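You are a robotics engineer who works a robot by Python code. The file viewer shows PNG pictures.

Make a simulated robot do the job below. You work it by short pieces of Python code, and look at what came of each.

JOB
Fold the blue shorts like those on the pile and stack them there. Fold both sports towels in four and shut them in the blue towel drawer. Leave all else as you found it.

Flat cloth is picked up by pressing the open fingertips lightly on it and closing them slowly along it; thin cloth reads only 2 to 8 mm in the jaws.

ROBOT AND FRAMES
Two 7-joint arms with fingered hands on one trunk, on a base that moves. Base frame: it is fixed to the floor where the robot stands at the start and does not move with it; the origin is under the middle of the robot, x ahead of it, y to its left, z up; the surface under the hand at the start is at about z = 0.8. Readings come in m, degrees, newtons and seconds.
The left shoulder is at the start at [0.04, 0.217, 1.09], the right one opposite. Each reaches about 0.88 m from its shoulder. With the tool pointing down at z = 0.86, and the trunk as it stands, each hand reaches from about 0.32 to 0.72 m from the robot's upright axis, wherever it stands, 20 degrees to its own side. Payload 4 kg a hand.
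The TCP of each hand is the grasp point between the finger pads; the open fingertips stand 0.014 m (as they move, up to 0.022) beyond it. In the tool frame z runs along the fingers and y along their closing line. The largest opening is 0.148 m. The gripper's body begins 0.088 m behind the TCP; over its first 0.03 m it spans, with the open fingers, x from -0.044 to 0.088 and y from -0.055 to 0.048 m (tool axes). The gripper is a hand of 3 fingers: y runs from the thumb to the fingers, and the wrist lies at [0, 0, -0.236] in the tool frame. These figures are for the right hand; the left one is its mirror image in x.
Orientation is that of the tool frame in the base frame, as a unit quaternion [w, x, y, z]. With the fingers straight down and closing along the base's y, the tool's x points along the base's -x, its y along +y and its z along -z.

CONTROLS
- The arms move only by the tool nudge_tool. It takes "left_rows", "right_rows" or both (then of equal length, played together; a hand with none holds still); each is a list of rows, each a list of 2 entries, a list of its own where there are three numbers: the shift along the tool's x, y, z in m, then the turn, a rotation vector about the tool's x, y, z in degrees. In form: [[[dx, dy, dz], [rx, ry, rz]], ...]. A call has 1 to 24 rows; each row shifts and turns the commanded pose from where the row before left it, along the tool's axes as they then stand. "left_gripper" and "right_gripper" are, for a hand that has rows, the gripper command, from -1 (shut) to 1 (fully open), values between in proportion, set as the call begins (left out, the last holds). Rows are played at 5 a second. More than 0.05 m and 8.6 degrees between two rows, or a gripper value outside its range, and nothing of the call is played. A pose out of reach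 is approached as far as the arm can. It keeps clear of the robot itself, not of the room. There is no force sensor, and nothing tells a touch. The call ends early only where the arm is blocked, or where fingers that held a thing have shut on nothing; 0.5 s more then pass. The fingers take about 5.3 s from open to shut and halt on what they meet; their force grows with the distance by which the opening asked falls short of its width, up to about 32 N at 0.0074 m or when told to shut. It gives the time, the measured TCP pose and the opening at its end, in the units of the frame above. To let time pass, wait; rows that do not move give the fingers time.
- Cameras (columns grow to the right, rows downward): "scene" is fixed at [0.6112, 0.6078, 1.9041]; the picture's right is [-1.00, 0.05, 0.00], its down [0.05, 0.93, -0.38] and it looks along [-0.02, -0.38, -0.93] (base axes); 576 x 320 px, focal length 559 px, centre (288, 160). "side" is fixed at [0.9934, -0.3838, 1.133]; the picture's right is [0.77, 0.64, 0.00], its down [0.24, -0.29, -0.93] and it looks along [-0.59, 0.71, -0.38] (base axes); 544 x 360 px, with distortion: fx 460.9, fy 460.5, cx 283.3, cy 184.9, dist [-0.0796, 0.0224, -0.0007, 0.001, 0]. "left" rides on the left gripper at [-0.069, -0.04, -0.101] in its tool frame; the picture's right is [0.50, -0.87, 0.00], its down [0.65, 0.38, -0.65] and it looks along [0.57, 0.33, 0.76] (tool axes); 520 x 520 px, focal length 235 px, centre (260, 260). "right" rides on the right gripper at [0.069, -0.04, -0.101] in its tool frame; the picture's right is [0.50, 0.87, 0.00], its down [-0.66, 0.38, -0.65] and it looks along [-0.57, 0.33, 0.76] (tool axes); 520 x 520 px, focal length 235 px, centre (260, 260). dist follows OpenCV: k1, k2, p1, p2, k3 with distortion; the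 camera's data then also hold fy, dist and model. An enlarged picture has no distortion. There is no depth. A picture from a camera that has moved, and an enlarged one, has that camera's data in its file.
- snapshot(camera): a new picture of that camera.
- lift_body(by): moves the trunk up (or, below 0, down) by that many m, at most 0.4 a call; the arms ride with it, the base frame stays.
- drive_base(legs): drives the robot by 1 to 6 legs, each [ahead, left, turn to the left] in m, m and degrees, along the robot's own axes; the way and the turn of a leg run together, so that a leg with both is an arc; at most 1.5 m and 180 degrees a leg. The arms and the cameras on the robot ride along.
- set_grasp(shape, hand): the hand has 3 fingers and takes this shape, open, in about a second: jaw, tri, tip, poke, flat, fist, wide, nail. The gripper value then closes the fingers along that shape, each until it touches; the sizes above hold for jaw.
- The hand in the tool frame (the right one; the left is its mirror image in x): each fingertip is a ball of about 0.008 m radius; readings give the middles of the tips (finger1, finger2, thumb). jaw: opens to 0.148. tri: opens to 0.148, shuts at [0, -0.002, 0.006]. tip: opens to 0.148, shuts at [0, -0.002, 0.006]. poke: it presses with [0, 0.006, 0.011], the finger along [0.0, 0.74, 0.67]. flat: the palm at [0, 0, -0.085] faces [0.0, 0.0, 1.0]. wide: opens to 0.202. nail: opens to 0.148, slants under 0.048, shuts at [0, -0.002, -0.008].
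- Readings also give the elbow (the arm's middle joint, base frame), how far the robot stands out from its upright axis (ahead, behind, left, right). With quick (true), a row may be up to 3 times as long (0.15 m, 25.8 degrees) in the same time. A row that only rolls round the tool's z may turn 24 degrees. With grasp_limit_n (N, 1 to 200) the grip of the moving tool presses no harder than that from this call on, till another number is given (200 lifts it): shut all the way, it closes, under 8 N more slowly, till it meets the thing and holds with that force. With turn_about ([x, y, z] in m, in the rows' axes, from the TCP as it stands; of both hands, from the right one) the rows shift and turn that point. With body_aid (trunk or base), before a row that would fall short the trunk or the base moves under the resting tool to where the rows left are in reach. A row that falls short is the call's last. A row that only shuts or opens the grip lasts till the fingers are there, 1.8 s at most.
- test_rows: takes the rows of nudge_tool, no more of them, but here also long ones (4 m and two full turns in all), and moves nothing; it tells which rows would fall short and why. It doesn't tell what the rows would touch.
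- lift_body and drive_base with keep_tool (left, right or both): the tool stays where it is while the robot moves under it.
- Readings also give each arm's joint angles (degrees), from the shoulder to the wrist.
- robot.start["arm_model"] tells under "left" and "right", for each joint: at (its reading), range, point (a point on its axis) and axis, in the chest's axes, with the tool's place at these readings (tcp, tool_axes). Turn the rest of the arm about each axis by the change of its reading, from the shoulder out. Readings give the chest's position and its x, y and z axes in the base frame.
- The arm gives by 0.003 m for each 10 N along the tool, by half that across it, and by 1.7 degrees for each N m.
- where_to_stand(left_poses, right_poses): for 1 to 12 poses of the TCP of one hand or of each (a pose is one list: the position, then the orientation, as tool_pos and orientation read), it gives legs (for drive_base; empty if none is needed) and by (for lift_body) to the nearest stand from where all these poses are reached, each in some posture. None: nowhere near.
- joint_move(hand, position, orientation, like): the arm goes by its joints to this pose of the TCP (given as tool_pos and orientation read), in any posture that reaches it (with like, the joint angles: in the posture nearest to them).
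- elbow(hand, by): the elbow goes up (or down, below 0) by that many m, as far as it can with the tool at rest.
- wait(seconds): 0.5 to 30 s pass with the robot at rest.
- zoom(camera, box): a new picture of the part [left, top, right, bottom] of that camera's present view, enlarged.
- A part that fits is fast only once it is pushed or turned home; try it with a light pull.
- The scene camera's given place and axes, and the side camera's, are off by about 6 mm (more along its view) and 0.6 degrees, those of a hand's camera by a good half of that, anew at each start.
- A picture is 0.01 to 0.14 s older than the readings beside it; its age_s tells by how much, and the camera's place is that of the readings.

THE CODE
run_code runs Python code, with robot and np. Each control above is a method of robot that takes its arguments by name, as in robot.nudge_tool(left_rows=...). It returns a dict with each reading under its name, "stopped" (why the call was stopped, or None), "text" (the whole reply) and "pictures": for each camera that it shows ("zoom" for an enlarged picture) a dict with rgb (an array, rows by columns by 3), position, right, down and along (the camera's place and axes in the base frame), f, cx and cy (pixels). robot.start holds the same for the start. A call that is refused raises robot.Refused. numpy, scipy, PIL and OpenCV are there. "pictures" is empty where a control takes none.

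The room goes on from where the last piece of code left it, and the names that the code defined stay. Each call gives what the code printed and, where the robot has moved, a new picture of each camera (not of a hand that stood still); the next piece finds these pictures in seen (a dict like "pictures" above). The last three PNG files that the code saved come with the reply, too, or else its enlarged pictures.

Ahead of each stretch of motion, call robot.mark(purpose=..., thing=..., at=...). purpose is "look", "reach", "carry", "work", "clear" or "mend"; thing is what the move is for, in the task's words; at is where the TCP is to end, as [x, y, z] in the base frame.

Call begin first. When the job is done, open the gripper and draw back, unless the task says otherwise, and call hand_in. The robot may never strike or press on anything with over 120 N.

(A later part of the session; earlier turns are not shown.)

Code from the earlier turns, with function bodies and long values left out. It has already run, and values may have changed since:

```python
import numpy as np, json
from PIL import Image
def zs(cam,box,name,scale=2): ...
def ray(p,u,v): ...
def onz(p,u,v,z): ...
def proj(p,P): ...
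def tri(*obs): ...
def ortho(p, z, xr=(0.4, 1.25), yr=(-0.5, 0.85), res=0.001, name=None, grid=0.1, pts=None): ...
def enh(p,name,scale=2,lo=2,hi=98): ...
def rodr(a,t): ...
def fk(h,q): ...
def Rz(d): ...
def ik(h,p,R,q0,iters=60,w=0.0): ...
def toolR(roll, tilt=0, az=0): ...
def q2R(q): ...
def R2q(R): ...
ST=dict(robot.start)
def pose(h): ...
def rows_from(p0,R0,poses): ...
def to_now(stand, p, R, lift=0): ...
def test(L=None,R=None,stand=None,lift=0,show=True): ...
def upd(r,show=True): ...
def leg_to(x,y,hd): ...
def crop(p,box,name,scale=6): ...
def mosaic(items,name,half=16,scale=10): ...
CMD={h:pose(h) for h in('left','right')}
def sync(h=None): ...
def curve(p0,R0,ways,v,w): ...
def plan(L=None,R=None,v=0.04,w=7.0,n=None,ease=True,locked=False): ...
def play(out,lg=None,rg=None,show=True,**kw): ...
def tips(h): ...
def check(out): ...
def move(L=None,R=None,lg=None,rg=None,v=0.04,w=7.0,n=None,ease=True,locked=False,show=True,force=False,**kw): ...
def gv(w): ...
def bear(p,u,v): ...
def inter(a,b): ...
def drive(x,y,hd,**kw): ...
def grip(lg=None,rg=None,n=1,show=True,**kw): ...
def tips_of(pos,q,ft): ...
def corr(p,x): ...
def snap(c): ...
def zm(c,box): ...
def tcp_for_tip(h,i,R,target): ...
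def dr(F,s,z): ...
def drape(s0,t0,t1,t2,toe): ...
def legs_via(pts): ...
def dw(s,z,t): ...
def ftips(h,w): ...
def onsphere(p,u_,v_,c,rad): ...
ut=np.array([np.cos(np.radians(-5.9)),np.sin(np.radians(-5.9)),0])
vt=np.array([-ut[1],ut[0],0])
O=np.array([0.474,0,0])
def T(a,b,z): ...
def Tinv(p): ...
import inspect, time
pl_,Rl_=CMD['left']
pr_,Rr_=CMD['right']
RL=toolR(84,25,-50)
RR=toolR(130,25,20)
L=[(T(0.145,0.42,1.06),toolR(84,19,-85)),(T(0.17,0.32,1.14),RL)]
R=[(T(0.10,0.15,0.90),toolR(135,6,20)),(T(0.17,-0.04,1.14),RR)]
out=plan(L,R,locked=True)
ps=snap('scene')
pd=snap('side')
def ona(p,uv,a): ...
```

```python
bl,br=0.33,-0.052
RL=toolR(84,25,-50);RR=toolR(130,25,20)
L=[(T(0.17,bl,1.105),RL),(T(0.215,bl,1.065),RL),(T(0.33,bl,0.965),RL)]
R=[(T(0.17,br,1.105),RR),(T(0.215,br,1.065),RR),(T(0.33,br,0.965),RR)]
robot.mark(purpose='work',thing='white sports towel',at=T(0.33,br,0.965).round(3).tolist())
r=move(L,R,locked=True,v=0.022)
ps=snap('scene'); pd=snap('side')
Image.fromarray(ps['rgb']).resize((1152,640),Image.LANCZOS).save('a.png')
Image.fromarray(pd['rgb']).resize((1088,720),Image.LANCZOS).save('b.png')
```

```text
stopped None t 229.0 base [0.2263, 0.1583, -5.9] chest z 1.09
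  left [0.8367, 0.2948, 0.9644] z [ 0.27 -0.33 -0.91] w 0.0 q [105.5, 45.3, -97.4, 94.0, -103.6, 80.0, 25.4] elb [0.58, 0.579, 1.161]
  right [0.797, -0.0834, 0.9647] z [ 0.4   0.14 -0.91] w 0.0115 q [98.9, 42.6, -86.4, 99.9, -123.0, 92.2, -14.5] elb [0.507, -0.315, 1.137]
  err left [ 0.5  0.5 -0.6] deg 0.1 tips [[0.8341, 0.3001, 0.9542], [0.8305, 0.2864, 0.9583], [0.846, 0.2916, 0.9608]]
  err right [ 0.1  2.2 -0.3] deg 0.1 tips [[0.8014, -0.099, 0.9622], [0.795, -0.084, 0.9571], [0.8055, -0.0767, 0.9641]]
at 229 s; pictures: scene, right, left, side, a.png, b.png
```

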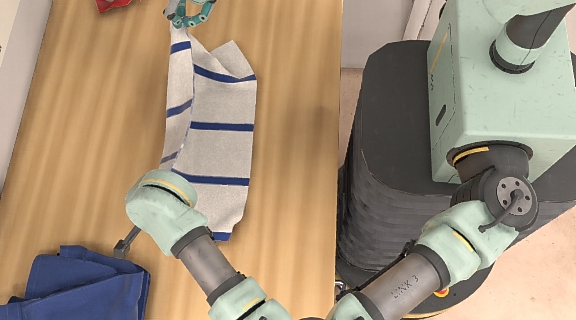

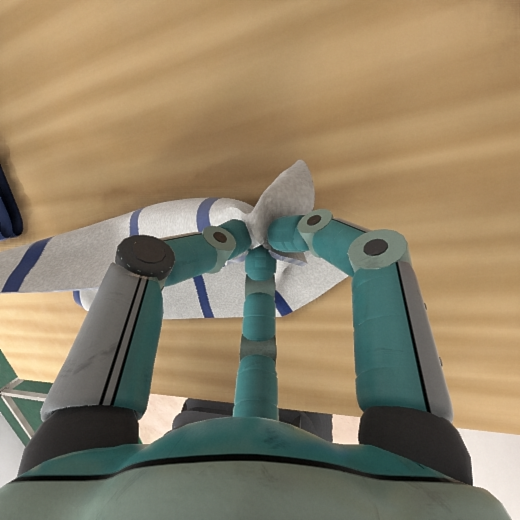

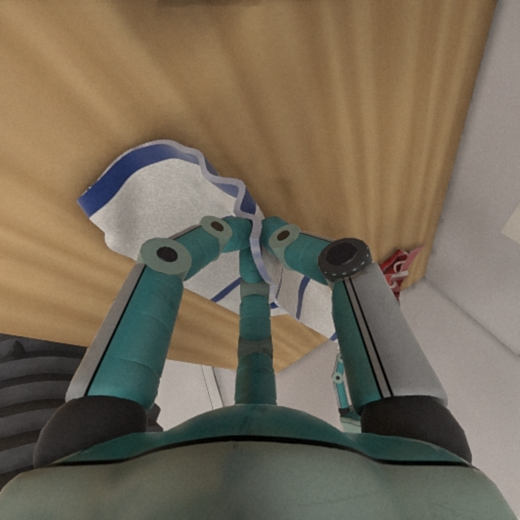

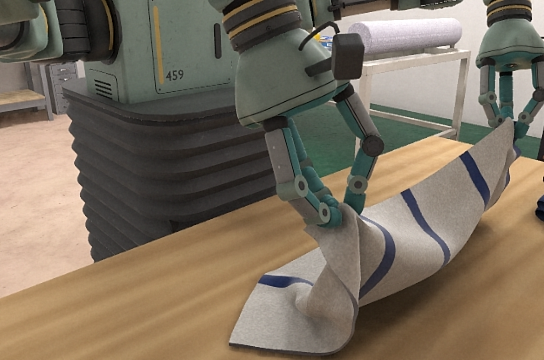

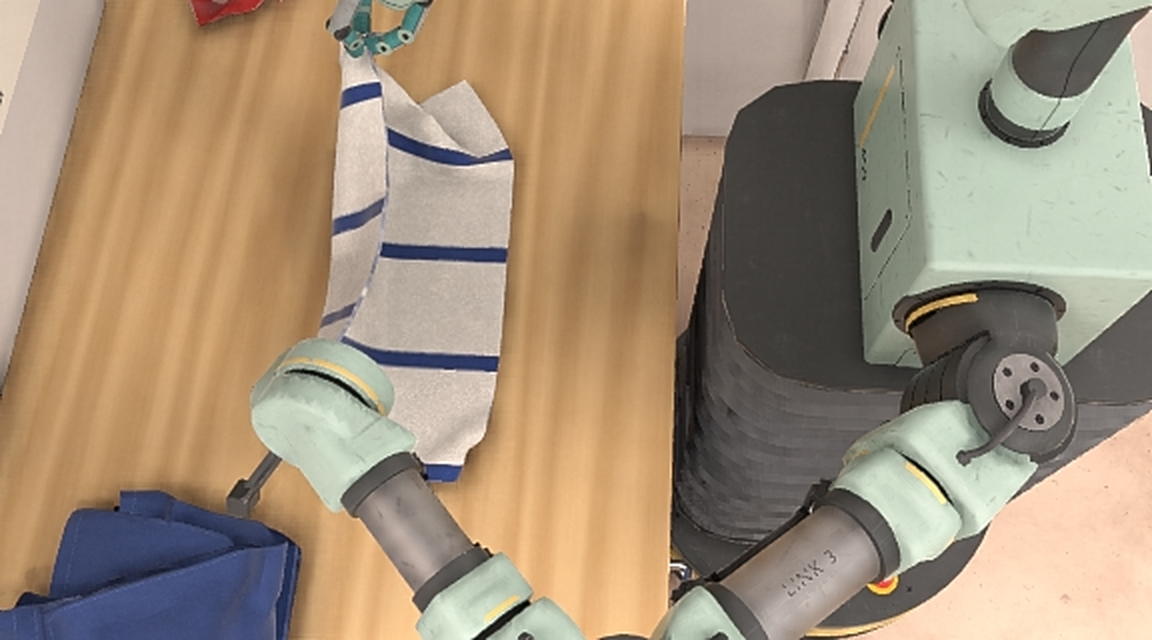

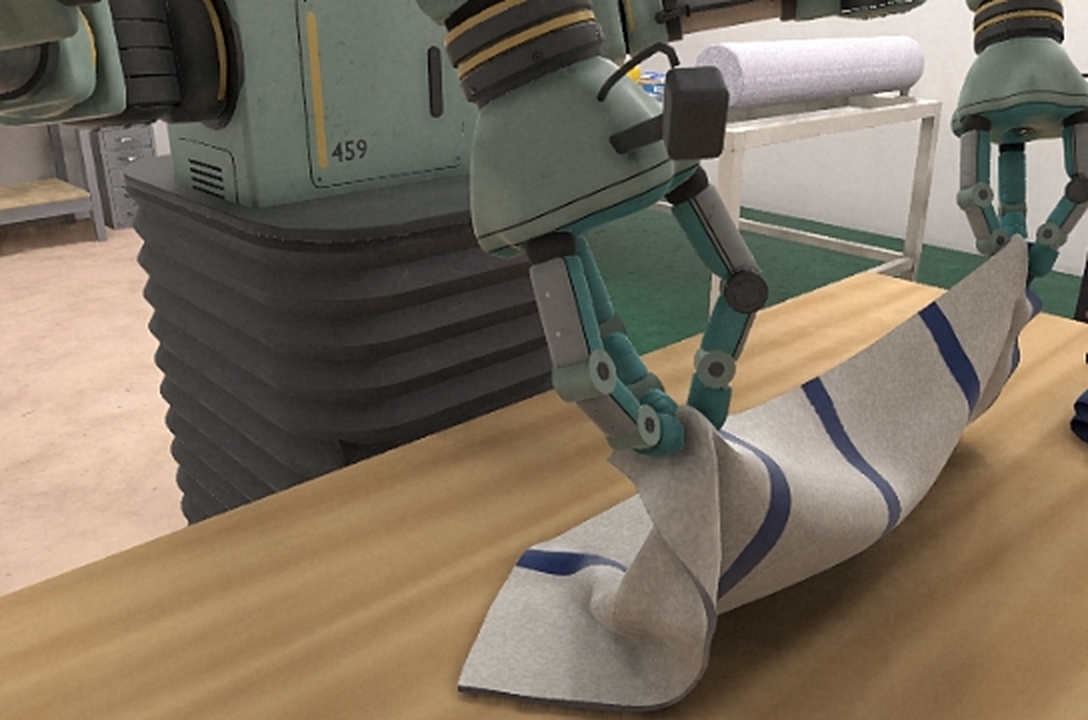

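```python
p=zm('scene',[130,0,310,260])
ortho(p,0.804,xr=(0.55,0.95),yr=(-0.25,0.5),res=0.0007,name='a.png',grid=0.05)
for nm,uv in [('corner r',(465,81)),('s1',(512,155)),('s2',(506,256)),('s3',(498,364)),('bump',(485,438)),('corner l',(458,481))]:
    print(nm,Tinv(onz(ps,uv[0]/2,uv[1]/2,0.804)).round(3))
print(Tinv(onz(pd,459/2,688/2,0.803)).round(3),Tinv(onz(pd,680/2,705/2,0.803)).round(3),Tinv(onz(pd,519/2,560/2,0.803)).round(3))
zs('left',[60,100,340,380],'b.png',1.5);zs('right',[160,130,380,350],'c.png',1.5)
```

```text
corner r [ 0.253 -0.119  0.804]
s1 [ 0.19  -0.023  0.804]
s2 [0.186 0.103 0.804]
s3 [0.184 0.228 0.804]
bump [0.19  0.308 0.804]
corner l [0.212 0.354 0.804]
[ 0.249 -0.115  0.803] [ 0.335 -0.042  0.803] [ 0.184 -0.017  0.803]
at 229 s; pictures: a.png, b.png, c.png
```

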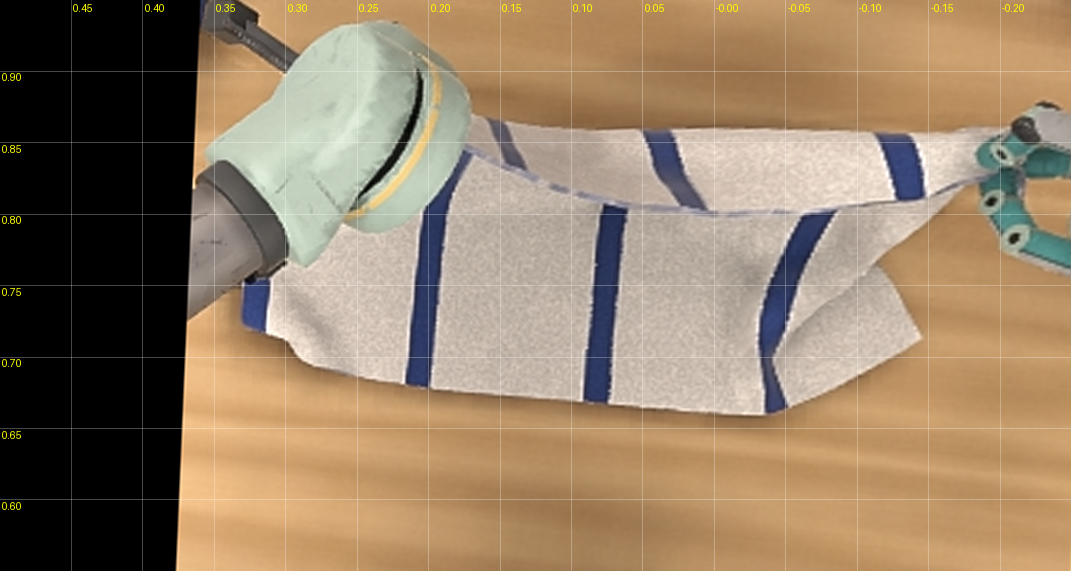

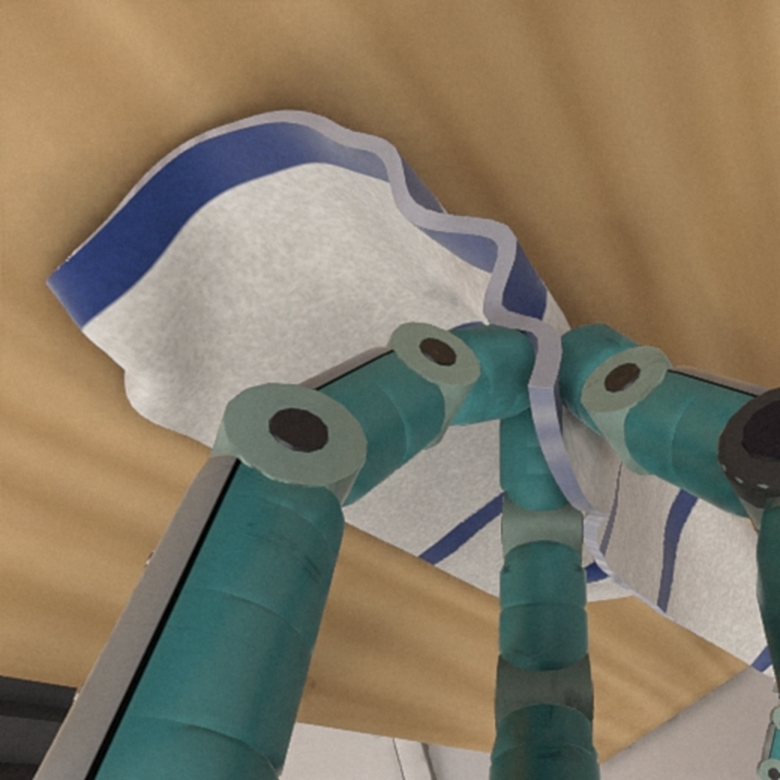

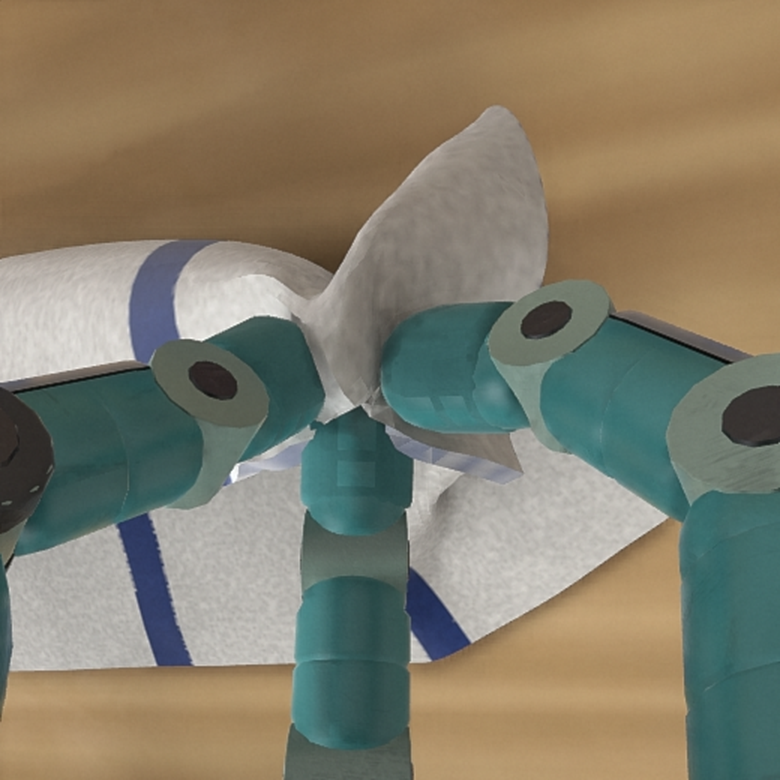

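```python
for nm,u1,u2 in [('s2',(384,203),(811,380)),('s3',(353,311),(927,304))]:
    X,e=tri((ps,u1[0]/2,u1[1]/2),(pd,u2[0]/2,u2[1]/2));print(nm,Tinv(X).round(3),np.round(e,4))
RL2=toolR(5,35,-96);RR2=toolR(132,12,10)
L=[(T(0.205,0.348,0.832),RL2)];R=[(T(0.217,-0.036,0.828),RR2)]
out=plan(L,R,locked=True,v=0.02);print(len(out['left']),check(out))
test(L=L,R=R)
```

```text
s2 [0.298 0.109 0.923] [0.0001 0.0001]
s3 [0.307 0.233 0.944] [0.0011 0.0011]
12 True
every row is in reach
left fingertips at the last pose, as now bent (base frame): [[0.721, 0.326, 0.823], [0.706, 0.326, 0.824], [0.714, 0.313, 0.831]]
right fingertips at the last pose, as now bent (base frame): [[0.69, -0.074, 0.827], [0.683, -0.06, 0.822], [0.695, -0.051, 0.825]]
at 229 s; pictures: scene, side
```

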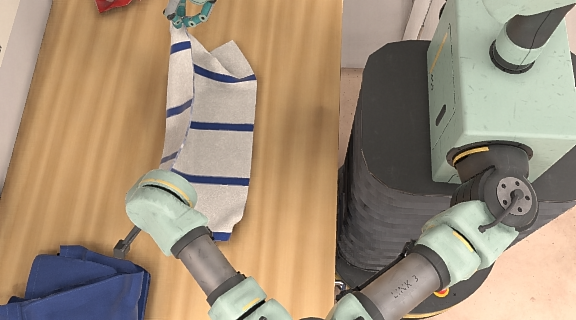

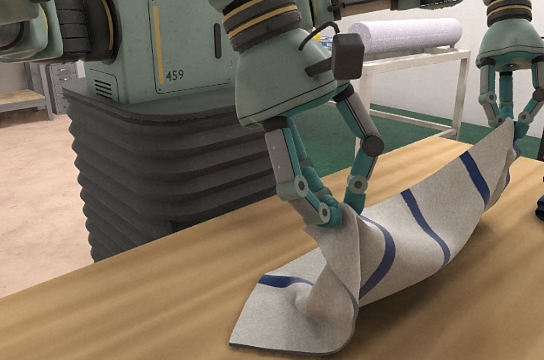

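```python
L=[(T(0.212,0.334,0.838),RL2)];R=[(T(0.222,-0.056,0.836),RR2)]
robot.mark(purpose='work',thing='white sports towel',at=T(0.222,-0.056,0.836).round(3).tolist())
r=move(L,R,locked=True,v=0.02)
ps=snap('scene'); pd=snap('side')
p=zm('scene',[130,0,310,260])
ortho(p,0.808,xr=(0.55,0.95),yr=(-0.25,0.5),res=0.0007,name='a.png',grid=0.05)
Image.fromarray(pd['rgb']).resize((1088,720),Image.LANCZOS).save('b.png')
```

```text
stopped None t 231.9 base [0.2263, 0.1583, -5.9] chest z 1.09
  left [0.72, 0.3107, 0.8373] z [-0.06 -0.57 -0.82] w 0.0 q [86.5, 58.3, -95.8, 103.2, -84.6, 68.9, -63.3] elb [0.533, 0.64, 1.074]
  right [0.6897, -0.0764, 0.8366] z [ 0.21  0.04 -0.98] w 0.0115 q [90.2, 45.1, -94.5, 117.5, -131.1, 95.2, -2.6] elb [0.499, -0.327, 1.09]
  err left [ 0.8  0.3 -0.7] deg 0.3 tips [[0.7255, 0.3127, 0.8267], [0.7122, 0.3112, 0.8291], [0.7198, 0.3003, 0.8363]]
  err right [0.6 2.1 0.6] deg 0.2 tips [[0.694, -0.0921, 0.8351], [0.6863, -0.0779, 0.8297], [0.6977, -0.0697, 0.8335]]
at 232 s; pictures: scene, right, left, side, a.png, b.png
```

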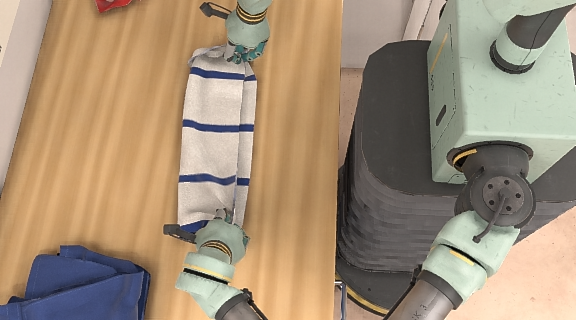

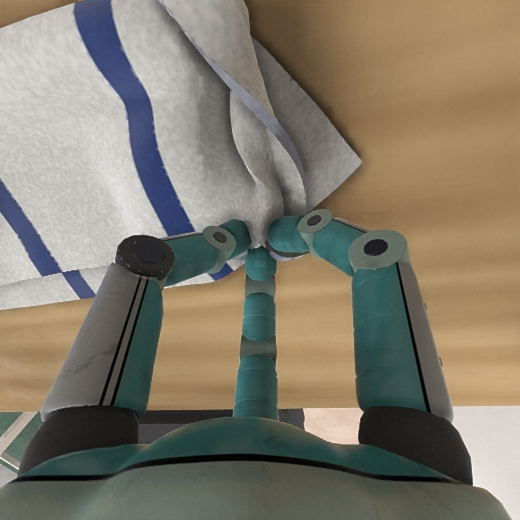

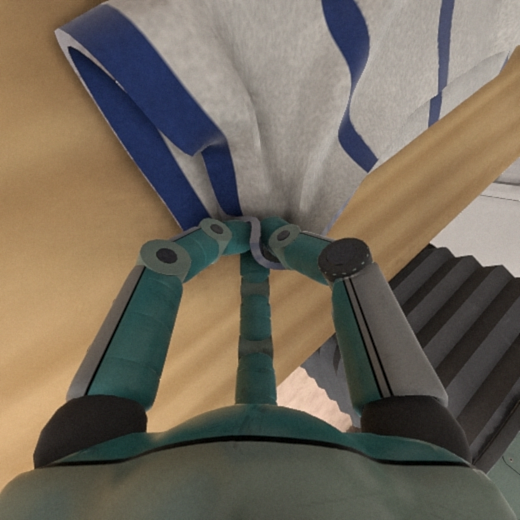

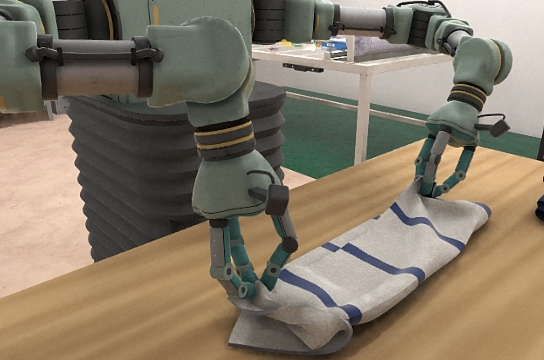

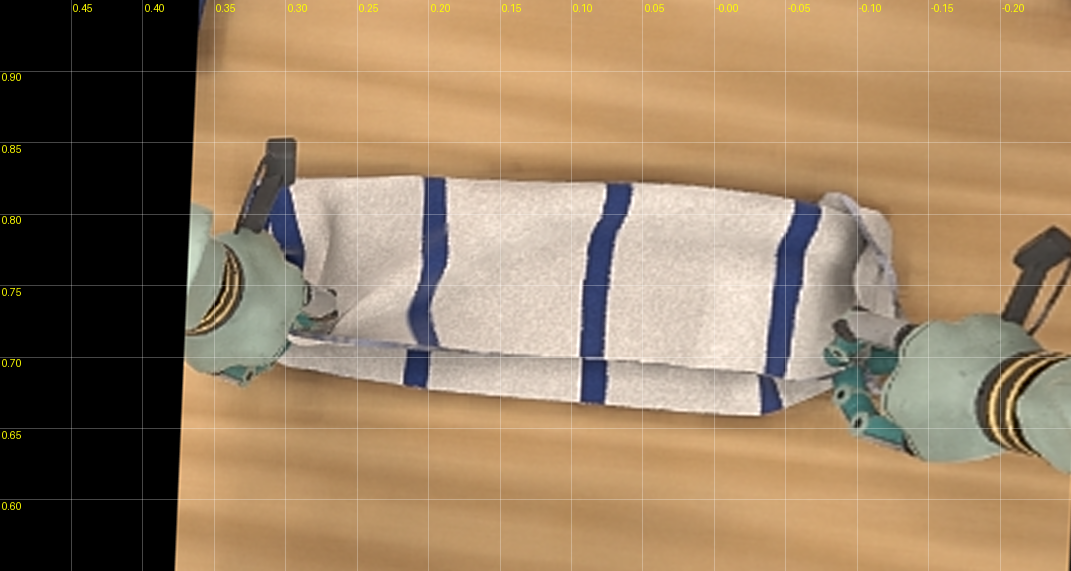

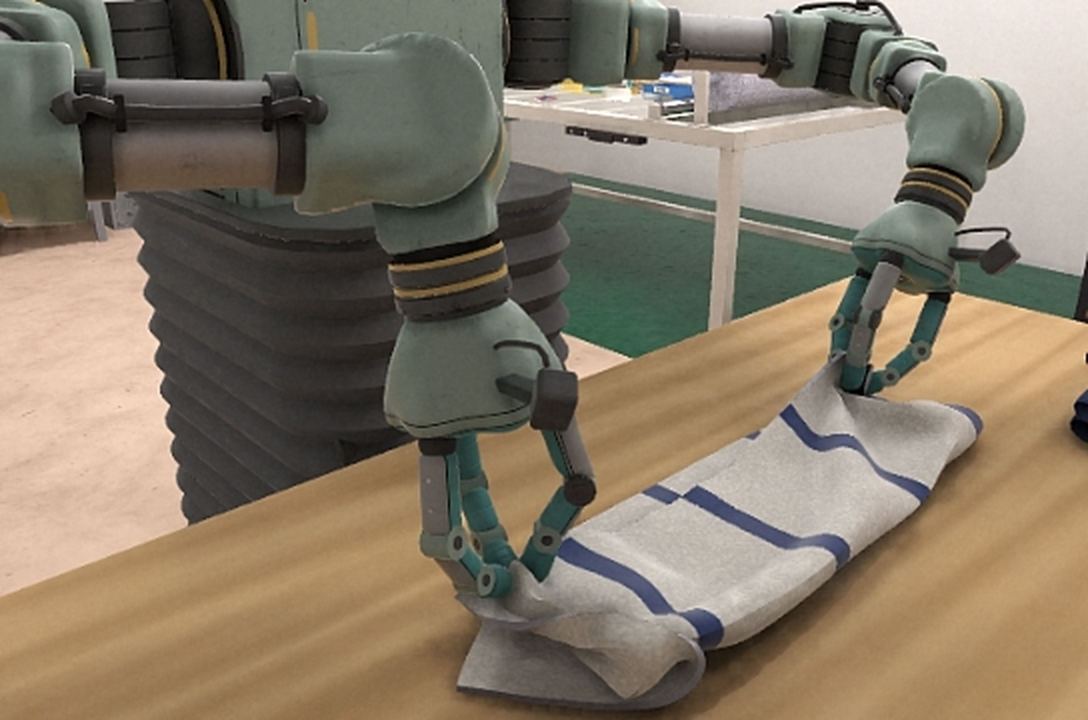

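```python
L=[(T(0.203,0.336,0.868),RL2),(T(0.187,0.338,0.858),RL2),(T(0.183,0.34,0.828),RL2)]
R=[(T(0.212,-0.058,0.866),RR2),(T(0.197,-0.059,0.856),RR2),(T(0.195,-0.06,0.826),RR2)]
robot.mark(purpose='work',thing='white sports towel',at=T(0.195,-0.06,0.826).round(3).tolist())
r=move(L,R,locked=True,v=0.016)
ps=snap('scene'); pd=snap('side')
p=zm('scene',[130,0,310,260])
ortho(p,0.808,xr=(0.55,0.95),yr=(-0.25,0.5),res=0.0007,name='a.png',grid=0.05)
Image.fromarray(pd['rgb']).resize((1088,720),Image.LANCZOS).save('b.png')
```

```text
stopped None t 233.7 base [0.2263, 0.1583, -5.9] chest z 1.09
  left [0.6918, 0.32, 0.8276] z [-0.06 -0.57 -0.82] w 0.0 q [84.7, 62.2, -95.7, 109.2, -86.5, 66.7, -60.6] elb [0.514, 0.656, 1.07]
  right [0.662, -0.0773, 0.8266] z [ 0.2   0.04 -0.98] w 0.0115 q [88.8, 47.2, -94.9, 123.3, -133.5, 95.6, 1.1] elb [0.489, -0.337, 1.083]
  err left [ 0.8  0.6 -0.4] deg 0.3 tips [[0.6973, 0.322, 0.817], [0.6841, 0.3205, 0.8194], [0.6916, 0.3096, 0.8266]]
  err right [0.2 2.4 0.6] deg 0.1 tips [[0.6663, -0.093, 0.8251], [0.6586, -0.0788, 0.8197], [0.67, -0.0706, 0.8235]]
at 234 s; pictures: scene, right, left, side, a.png, b.png
```

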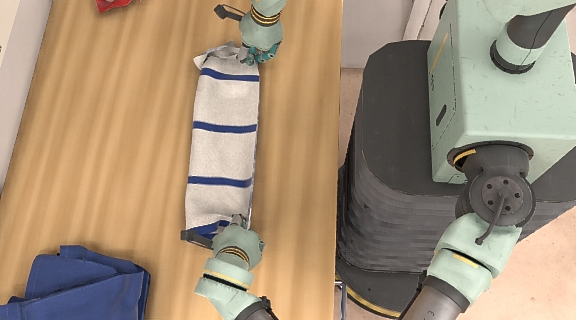

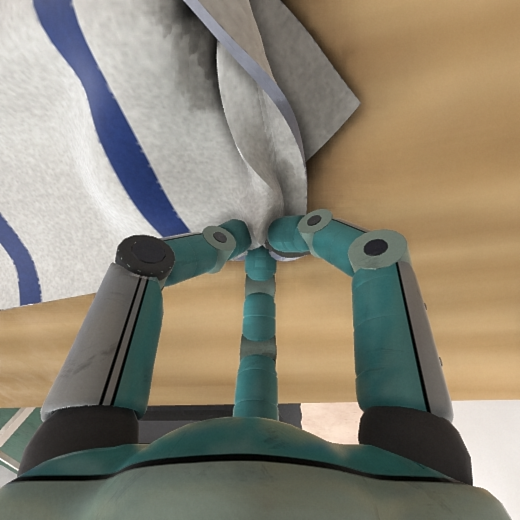

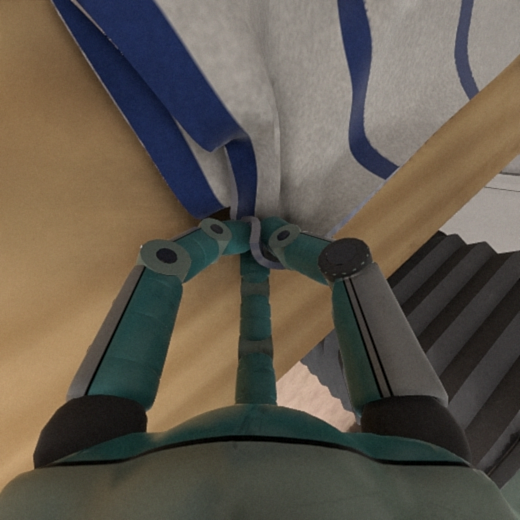

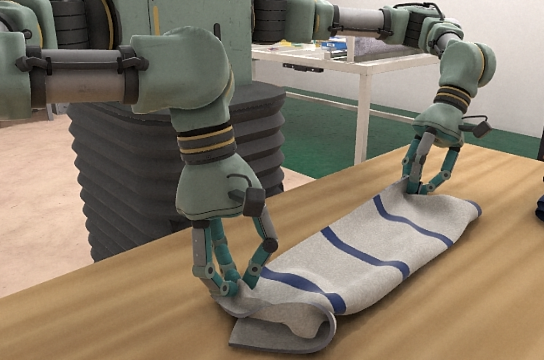

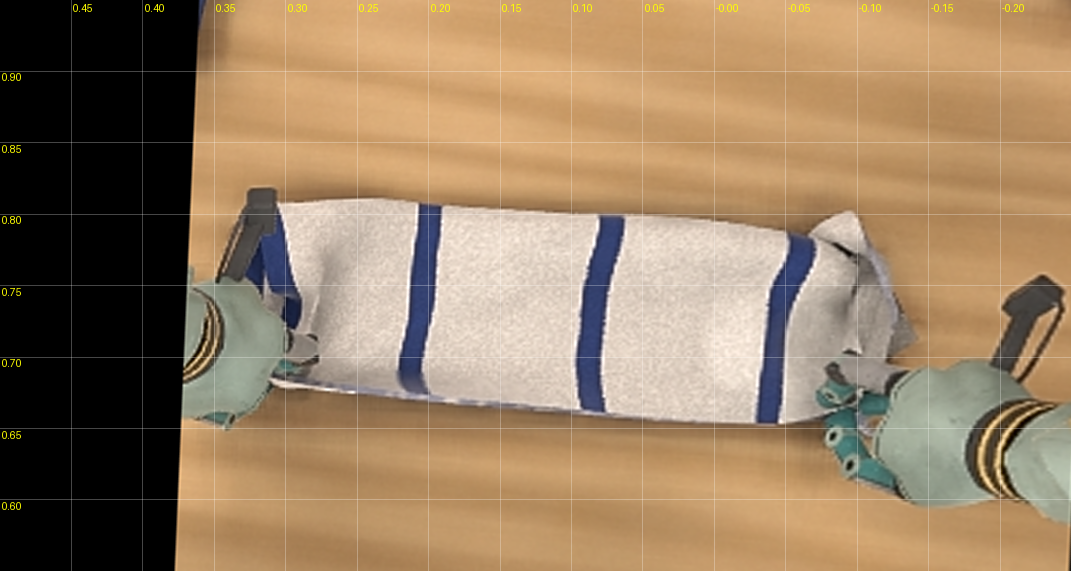

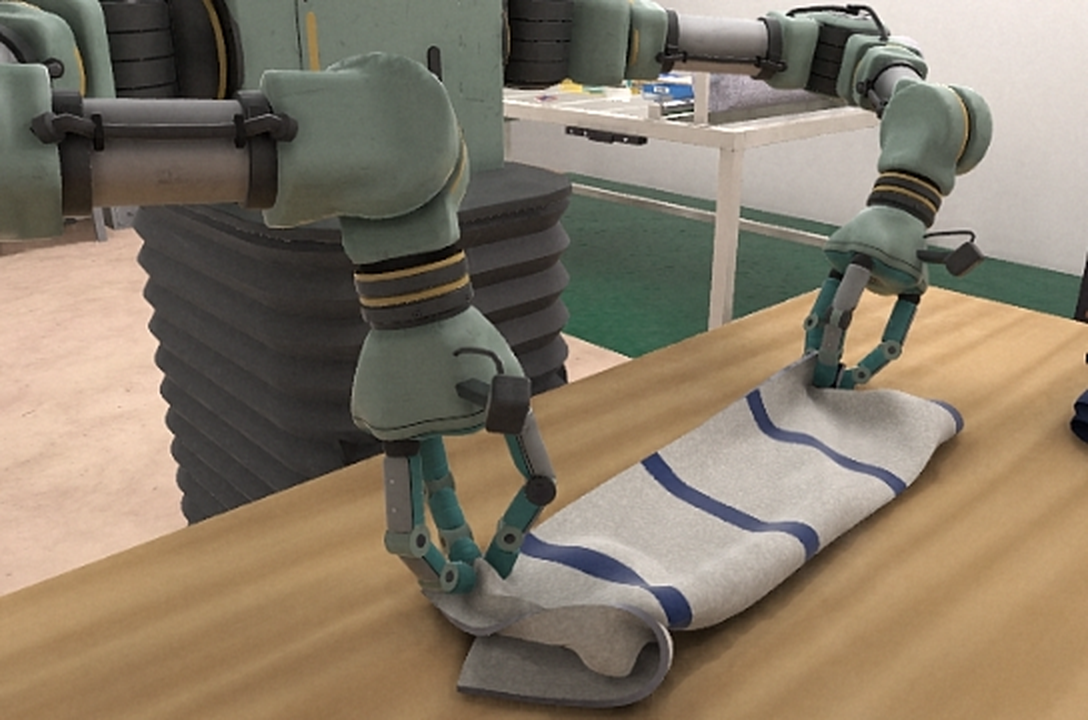

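```python
robot.mark(purpose='work',thing='white sports towel',at=T(0.19,-0.09,0.8155).round(3).tolist())
RR3=toolR(146)
p0=T(0.203,-0.061,0.8165)
r=move(R=[(p0,RR3)],n=3,ease=False,show=False)
u=np.array([np.cos(np.radians(56)),np.sin(np.radians(56)),0])
p1=p0-0.028*u;p1[2]=0.815
r=move(R=[(p1,RR3)],n=9,ease=False,rg=gv(0.064))
print(ST['right_width'])
ps=snap('scene'); pd=snap('side')
p=zm('scene',[130,0,310,260])
ortho(p,0.808,xr=(0.55,0.95),yr=(-0.25,0.5),res=0.0007,name='a.png',grid=0.05)
Image.fromarray(pd['rgb']).resize((1088,720),Image.LANCZOS).save('b.png')
```

```text
stopped None t 237.1 base [0.2263, 0.1584, -5.9] chest z 1.09
  left [0.6917, 0.32, 0.8276] z [-0.06 -0.57 -0.82] w 0.0 q [84.7, 62.2, -95.7, 109.1, -86.5, 66.7, -60.5] elb [0.514, 0.656, 1.07]
  right [0.6551, -0.1011, 0.8185] z [ 0.    0.01 -1.  ] w 0.0356 q [92.0, 46.1, -99.4, 113.6, -121.8, 97.9, -24.1] elb [0.494, -0.332, 1.096]
  err right [1.1 3.7 3.5] deg 0.5 tips [[0.6631, -0.1189, 0.8128], [0.6333, -0.0993, 0.8137], [0.6707, -0.0778, 0.8125]]
0.0356
at 237 s; pictures: scene, right, side, a.png, b.png
```

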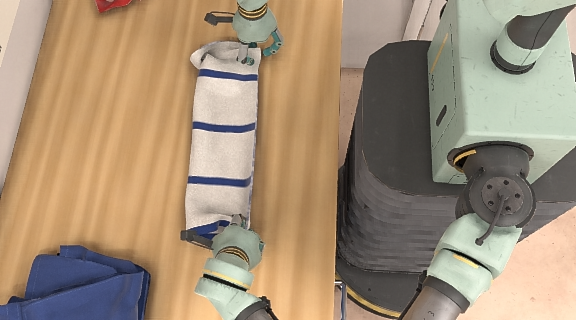

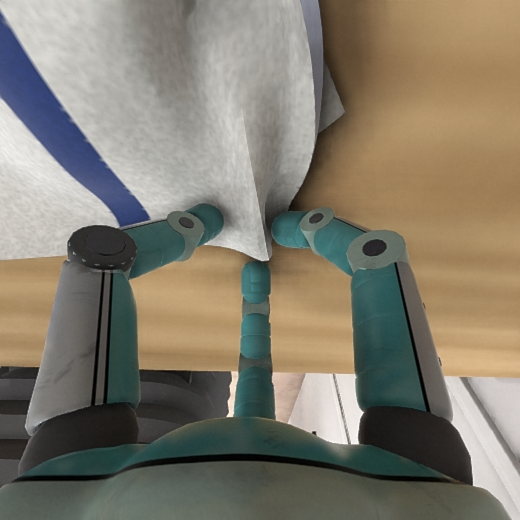

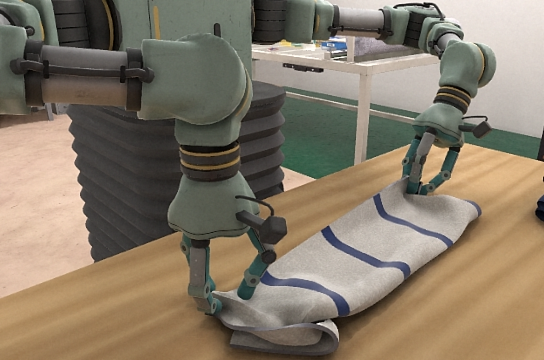

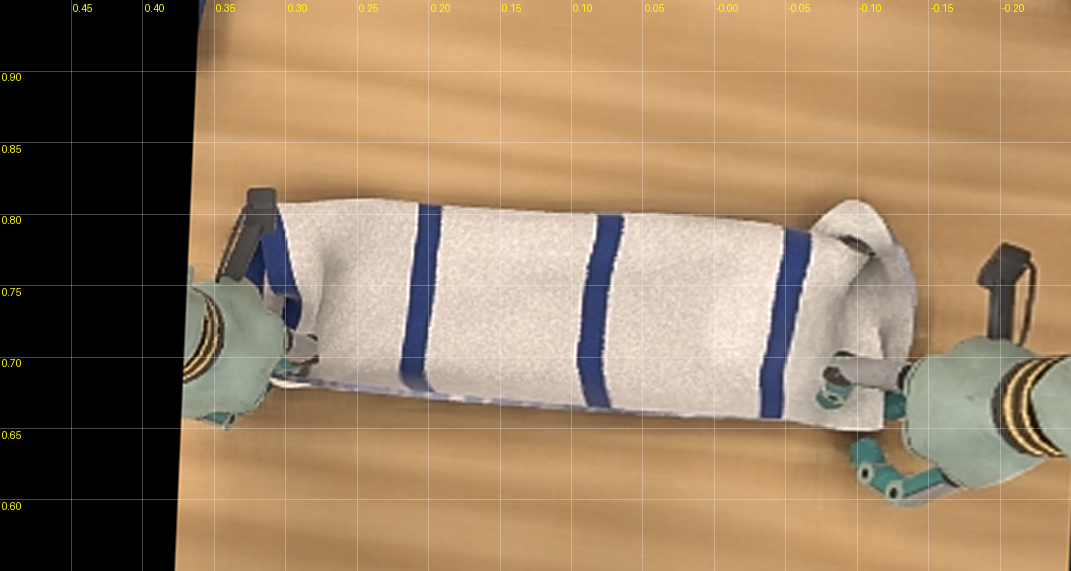

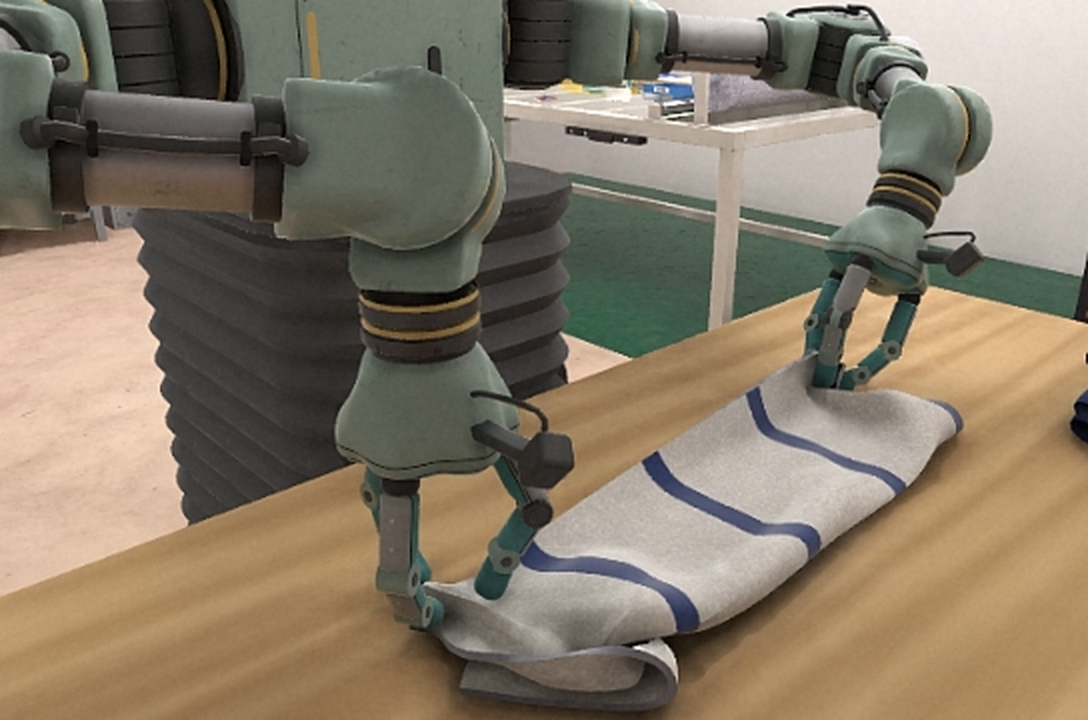

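```python
ft=np.array(ST['right_fingertips']);print(ft)
tp=tips('right')[0].copy();print(tp,Tinv(tp))
RR4=toolR(146,13,116)
tp[2]=0.8112
q0=tp-RR4@ft[0]-0.004*vt;q1=q0-0.03*vt
print([(q0+RR4@f).round(4) for f in ft])
robot.mark(purpose='work',thing='white sports towel',at=q1.round(3).tolist())
r=move(R=[(q0,RR4)],n=2,ease=False,rg=gv(0.036),show=False)
r=move(R=[(q1,RR4)],n=5,ease=False)
print(ST['right_width'])
ps=snap('scene'); pd=snap('side')
p=zm('scene',[130,0,310,260])
ortho(p,0.808,xr=(0.55,0.95),yr=(-0.25,0.5),res=0.0007,name='a.png',grid=0.05)
Image.fromarray(pd['rgb']).resize((1088,720),Image.LANCZOS).save('b.png')
```

```text
[[ 0.0166  0.0103  0.0056]
 [-0.0191  0.0107  0.0048]
 [ 0.     -0.028   0.0062]]
[ 0.66312463 -0.11886606  0.81275696] [ 0.20034134 -0.0987958   0.81275696]
[array([ 0.6627, -0.1228,  0.8112]), array([ 0.6333, -0.1041,  0.8189]), array([ 0.6707, -0.0825,  0.8182])]
stopped None t 239.4 base [0.2263, 0.1583, -5.9] chest z 1.09
  left [0.6917, 0.3195, 0.8277] z [-0.06 -0.57 -0.82] w 0.0 q [84.7, 62.2, -95.7, 109.1, -86.5, 66.7, -60.6] elb [0.514, 0.656, 1.07]
  right [0.6526, -0.1329, 0.8221] z [-0.1   0.2  -0.97] w 0.036 q [89.2, 53.0, -95.7, 105.2, -108.8, 95.4, -40.3] elb [0.46, -0.36, 1.084]
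  err right [0.2 3.5 1.1] deg 0.3 tips [[0.6638, -0.1532, 0.8104], [0.6252, -0.1303, 0.8195], [0.6667, -0.1108, 0.82]]
0.036
at 239 s; pictures: scene, right, side, a.png, b.png
```

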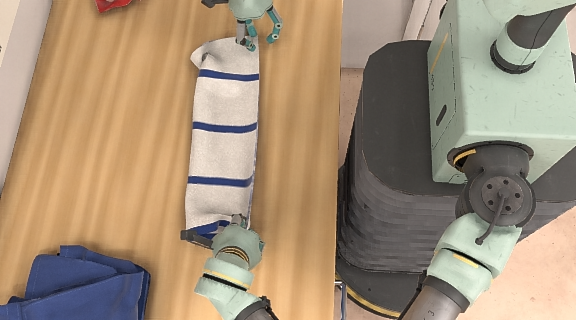

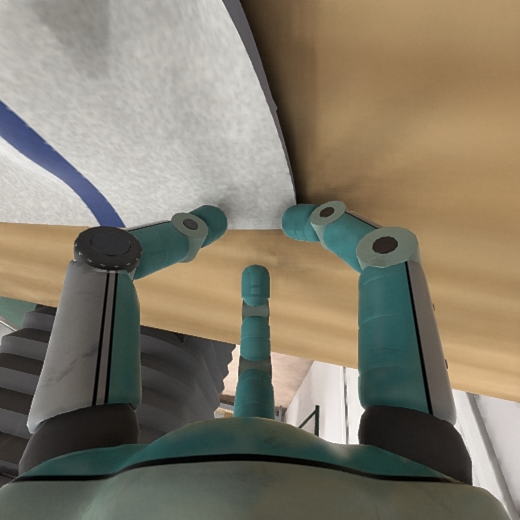

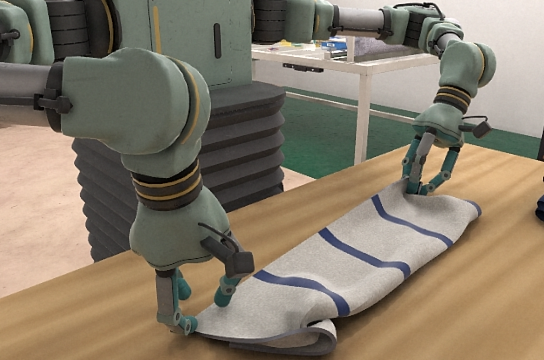

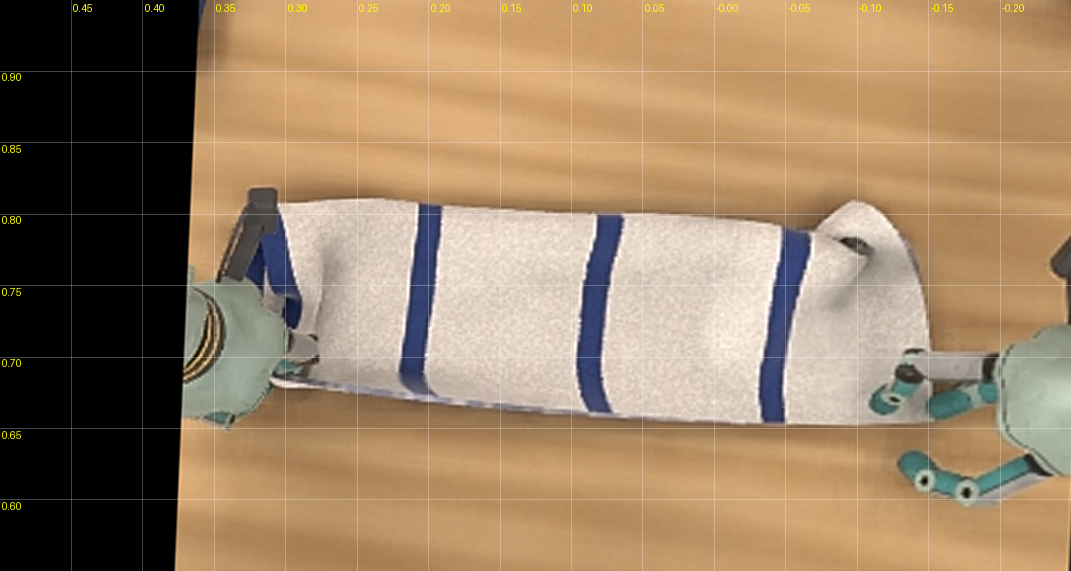

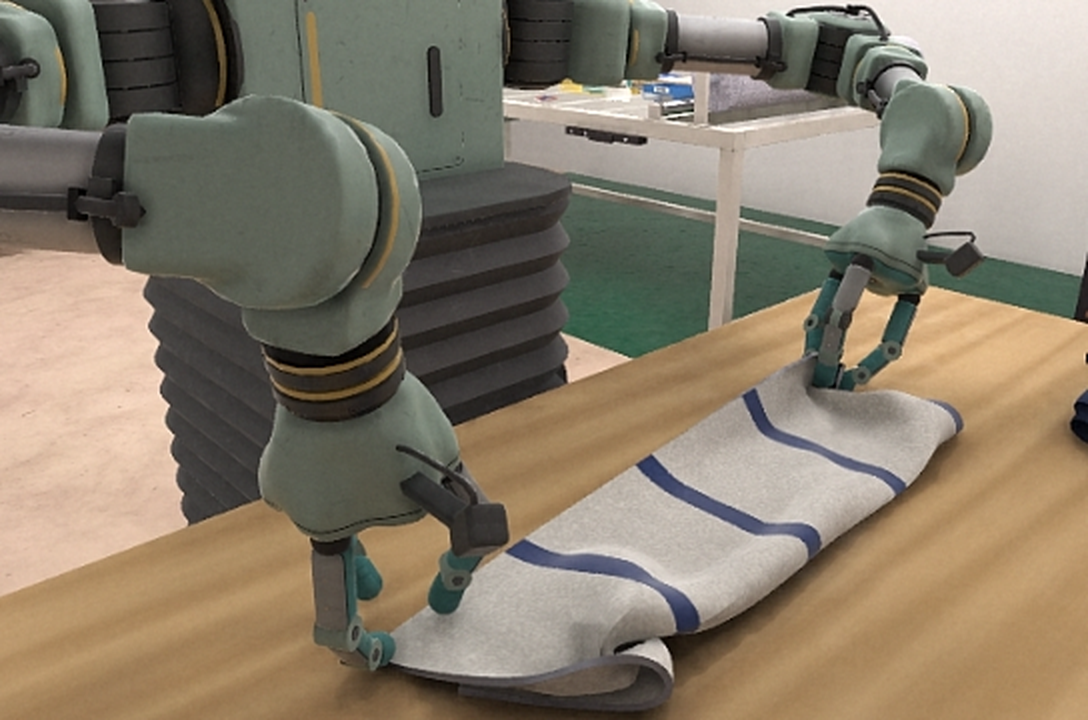

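```python
p1_=zm('side',[200,280,360,360]);Image.fromarray(p1_['rgb']).resize((p1_['rgb'].shape[1]*2,p1_['rgb'].shape[0]*2),Image.LANCZOS).save('a.png')
p2_=zm('scene',[180,25,270,95]);Image.fromarray(p2_['rgb']).resize((p2_['rgb'].shape[1]*2,p2_['rgb'].shape[0]*2),Image.LANCZOS).save('b.png')
print(p1_['rgb'].shape,p2_['rgb'].shape)
```

```text
(358, 544, 3) (320, 576, 3)
at 239 s; pictures: a.png, b.png
```

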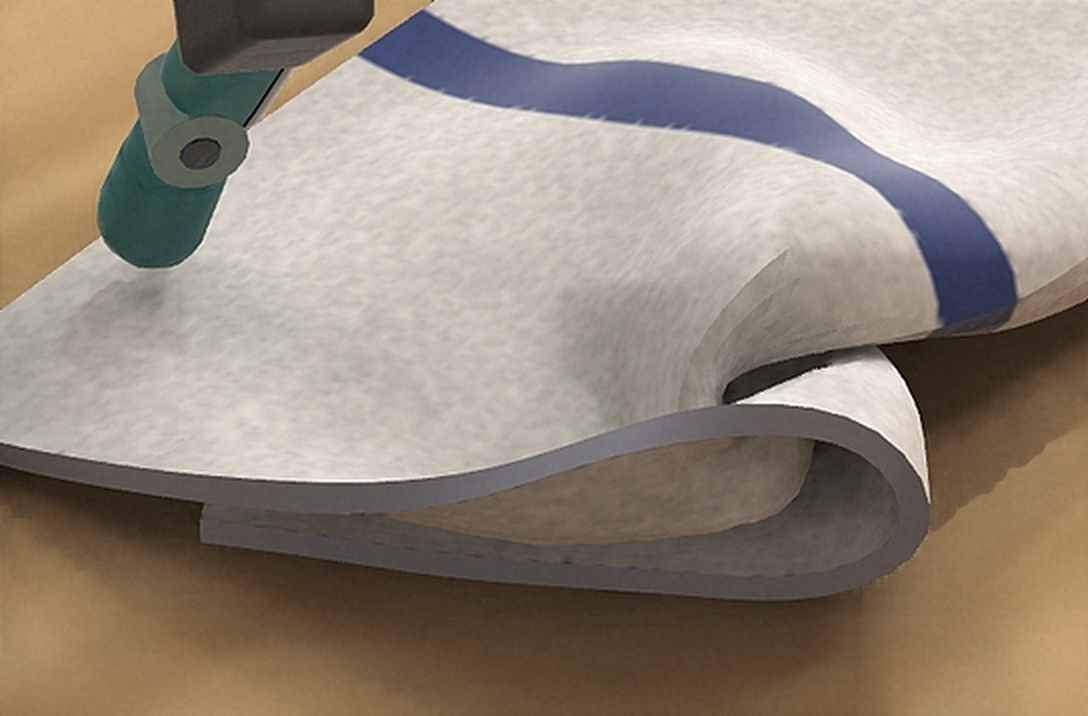

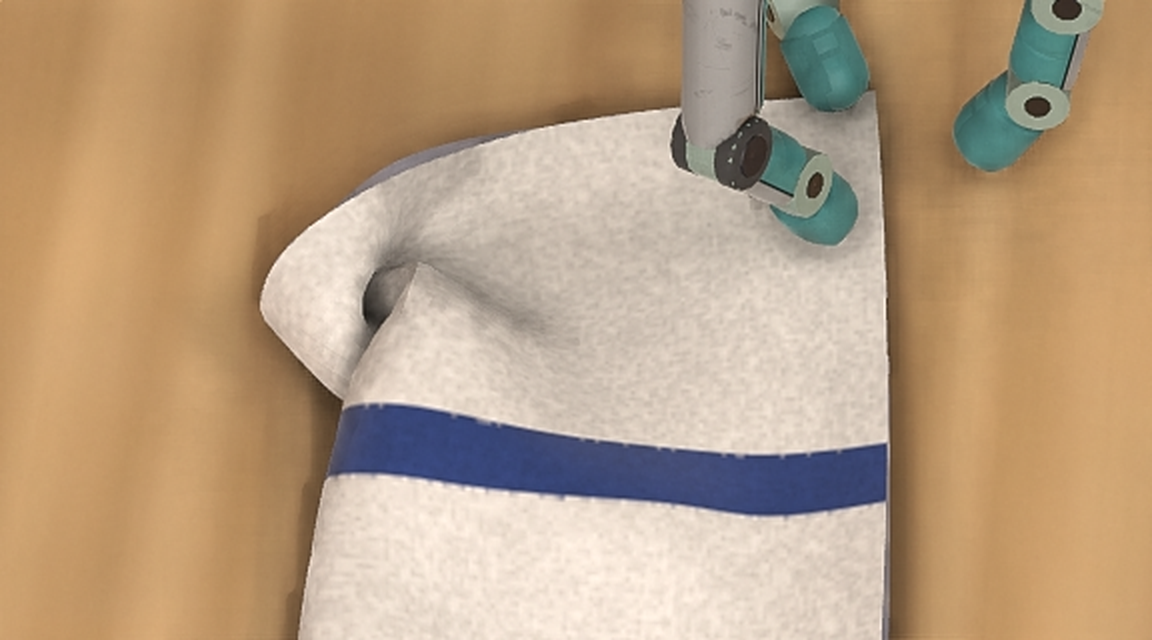

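```python
for nm,uv in [('tip',(262,298)),('edge1',(300,232)),('edge2',(360,192)),('kink',(420,263)),('cand',(320,262)),('joint',(345,400))]:
    print(nm,[Tinv(onz(p2_,uv[0]/2,uv[1]/2,z)).round(3).tolist() for z in(0.81,0.826)])
for nm,uv,z in [('bot corner',(201,543),0.80),('bot',(780,600),0.80),('tip',(930,520),0.812),('top',(760,405),0.826),('top',(760,405),0.83)]:
    print(nm,Tinv(onz(p1_,uv[0]/2,uv[1]/2,z)).round(3))
```

```text
tip [[0.343, -0.063, 0.81], [0.339, -0.053, 0.826]]
edge1 [[0.336, -0.083, 0.81], [0.332, -0.073, 0.826]]
edge2 [[0.322, -0.096, 0.81], [0.318, -0.085, 0.826]]
kink [[0.305, -0.076, 0.81], [0.301, -0.065, 0.826]]
cand [[0.33, -0.075, 0.81], [0.326, -0.064, 0.826]]
joint [[0.318, -0.035, 0.81], [0.315, -0.025, 0.826]]
bot corner [ 0.25  -0.116  0.8  ]
bot [ 0.318 -0.061  0.8  ]
tip [ 0.331 -0.043  0.812]
top [ 0.308 -0.055  0.826]
top [ 0.311 -0.059  0.83 ]
at 239 s; pictures: none, as the robot has not moved
```

```python
ft=np.array(ST['right_fingertips']);print(ft)
RR5=toolR(146,22,116)
def at_tip(p,Rm,f): return p-Rm@f
f0=np.array([0.0225,0.013,0.006])
w0=at_tip(T(0.225,-0.125,0.845),RR5,f0)
w1=at_tip(T(0.315,-0.062,0.85),RR5,f0)
w2=at_tip(T(0.322,-0.058,0.812),RR5,f0)
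w3=at_tip(T(0.316,-0.095,0.8115),RR5,f0)
w4=at_tip(T(0.305,-0.127,0.8115),RR5,f0)
robot.mark(purpose='work',thing='white sports towel',at=w4.round(3).tolist())
r=move(R=[(w0,RR5),(w1,RR5),(w2,RR5)],v=0.026,show=False)
r=move(R=[(w3,RR5),(w4,RR5)],v=0.012,ease=False)
ps=snap('scene'); pd=snap('side')
p=zm('scene',[130,0,310,260])
ortho(p,0.808,xr=(0.55,0.95),yr=(-0.25,0.5),res=0.0007,name='a.png',grid=0.05)
Image.fromarray(pd['rgb']).resize((1088,720),Image.LANCZOS).save('b.png')
```

```text
[[ 0.0224  0.0117  0.0062]
 [-0.0234  0.0135  0.0058]
 [ 0.0002 -0.0258  0.0051]]
stopped None t 243.5 base [0.2263, 0.1583, -5.9] chest z 1.09
  left [0.6919, 0.3202, 0.8276] z [-0.06 -0.57 -0.82] w 0.0 q [84.7, 62.2, -95.7, 109.2, -86.5, 66.7, -60.5] elb [0.514, 0.656, 1.07]
  right [0.7565, -0.134, 0.8287] z [-0.16  0.34 -0.93] w 0.0353 q [88.7, 38.9, -95.8, 68.7, -98.3, 101.9, -66.1] elb [0.526, -0.298, 1.081]
  err right [1.7 4.  1.9] deg 0.2 tips [[0.7672, -0.1522, 0.8139], [0.7295, -0.1309, 0.828], [0.7706, -0.1118, 0.8287]]
at 243 s; pictures: scene, right, side, a.png, b.png
```

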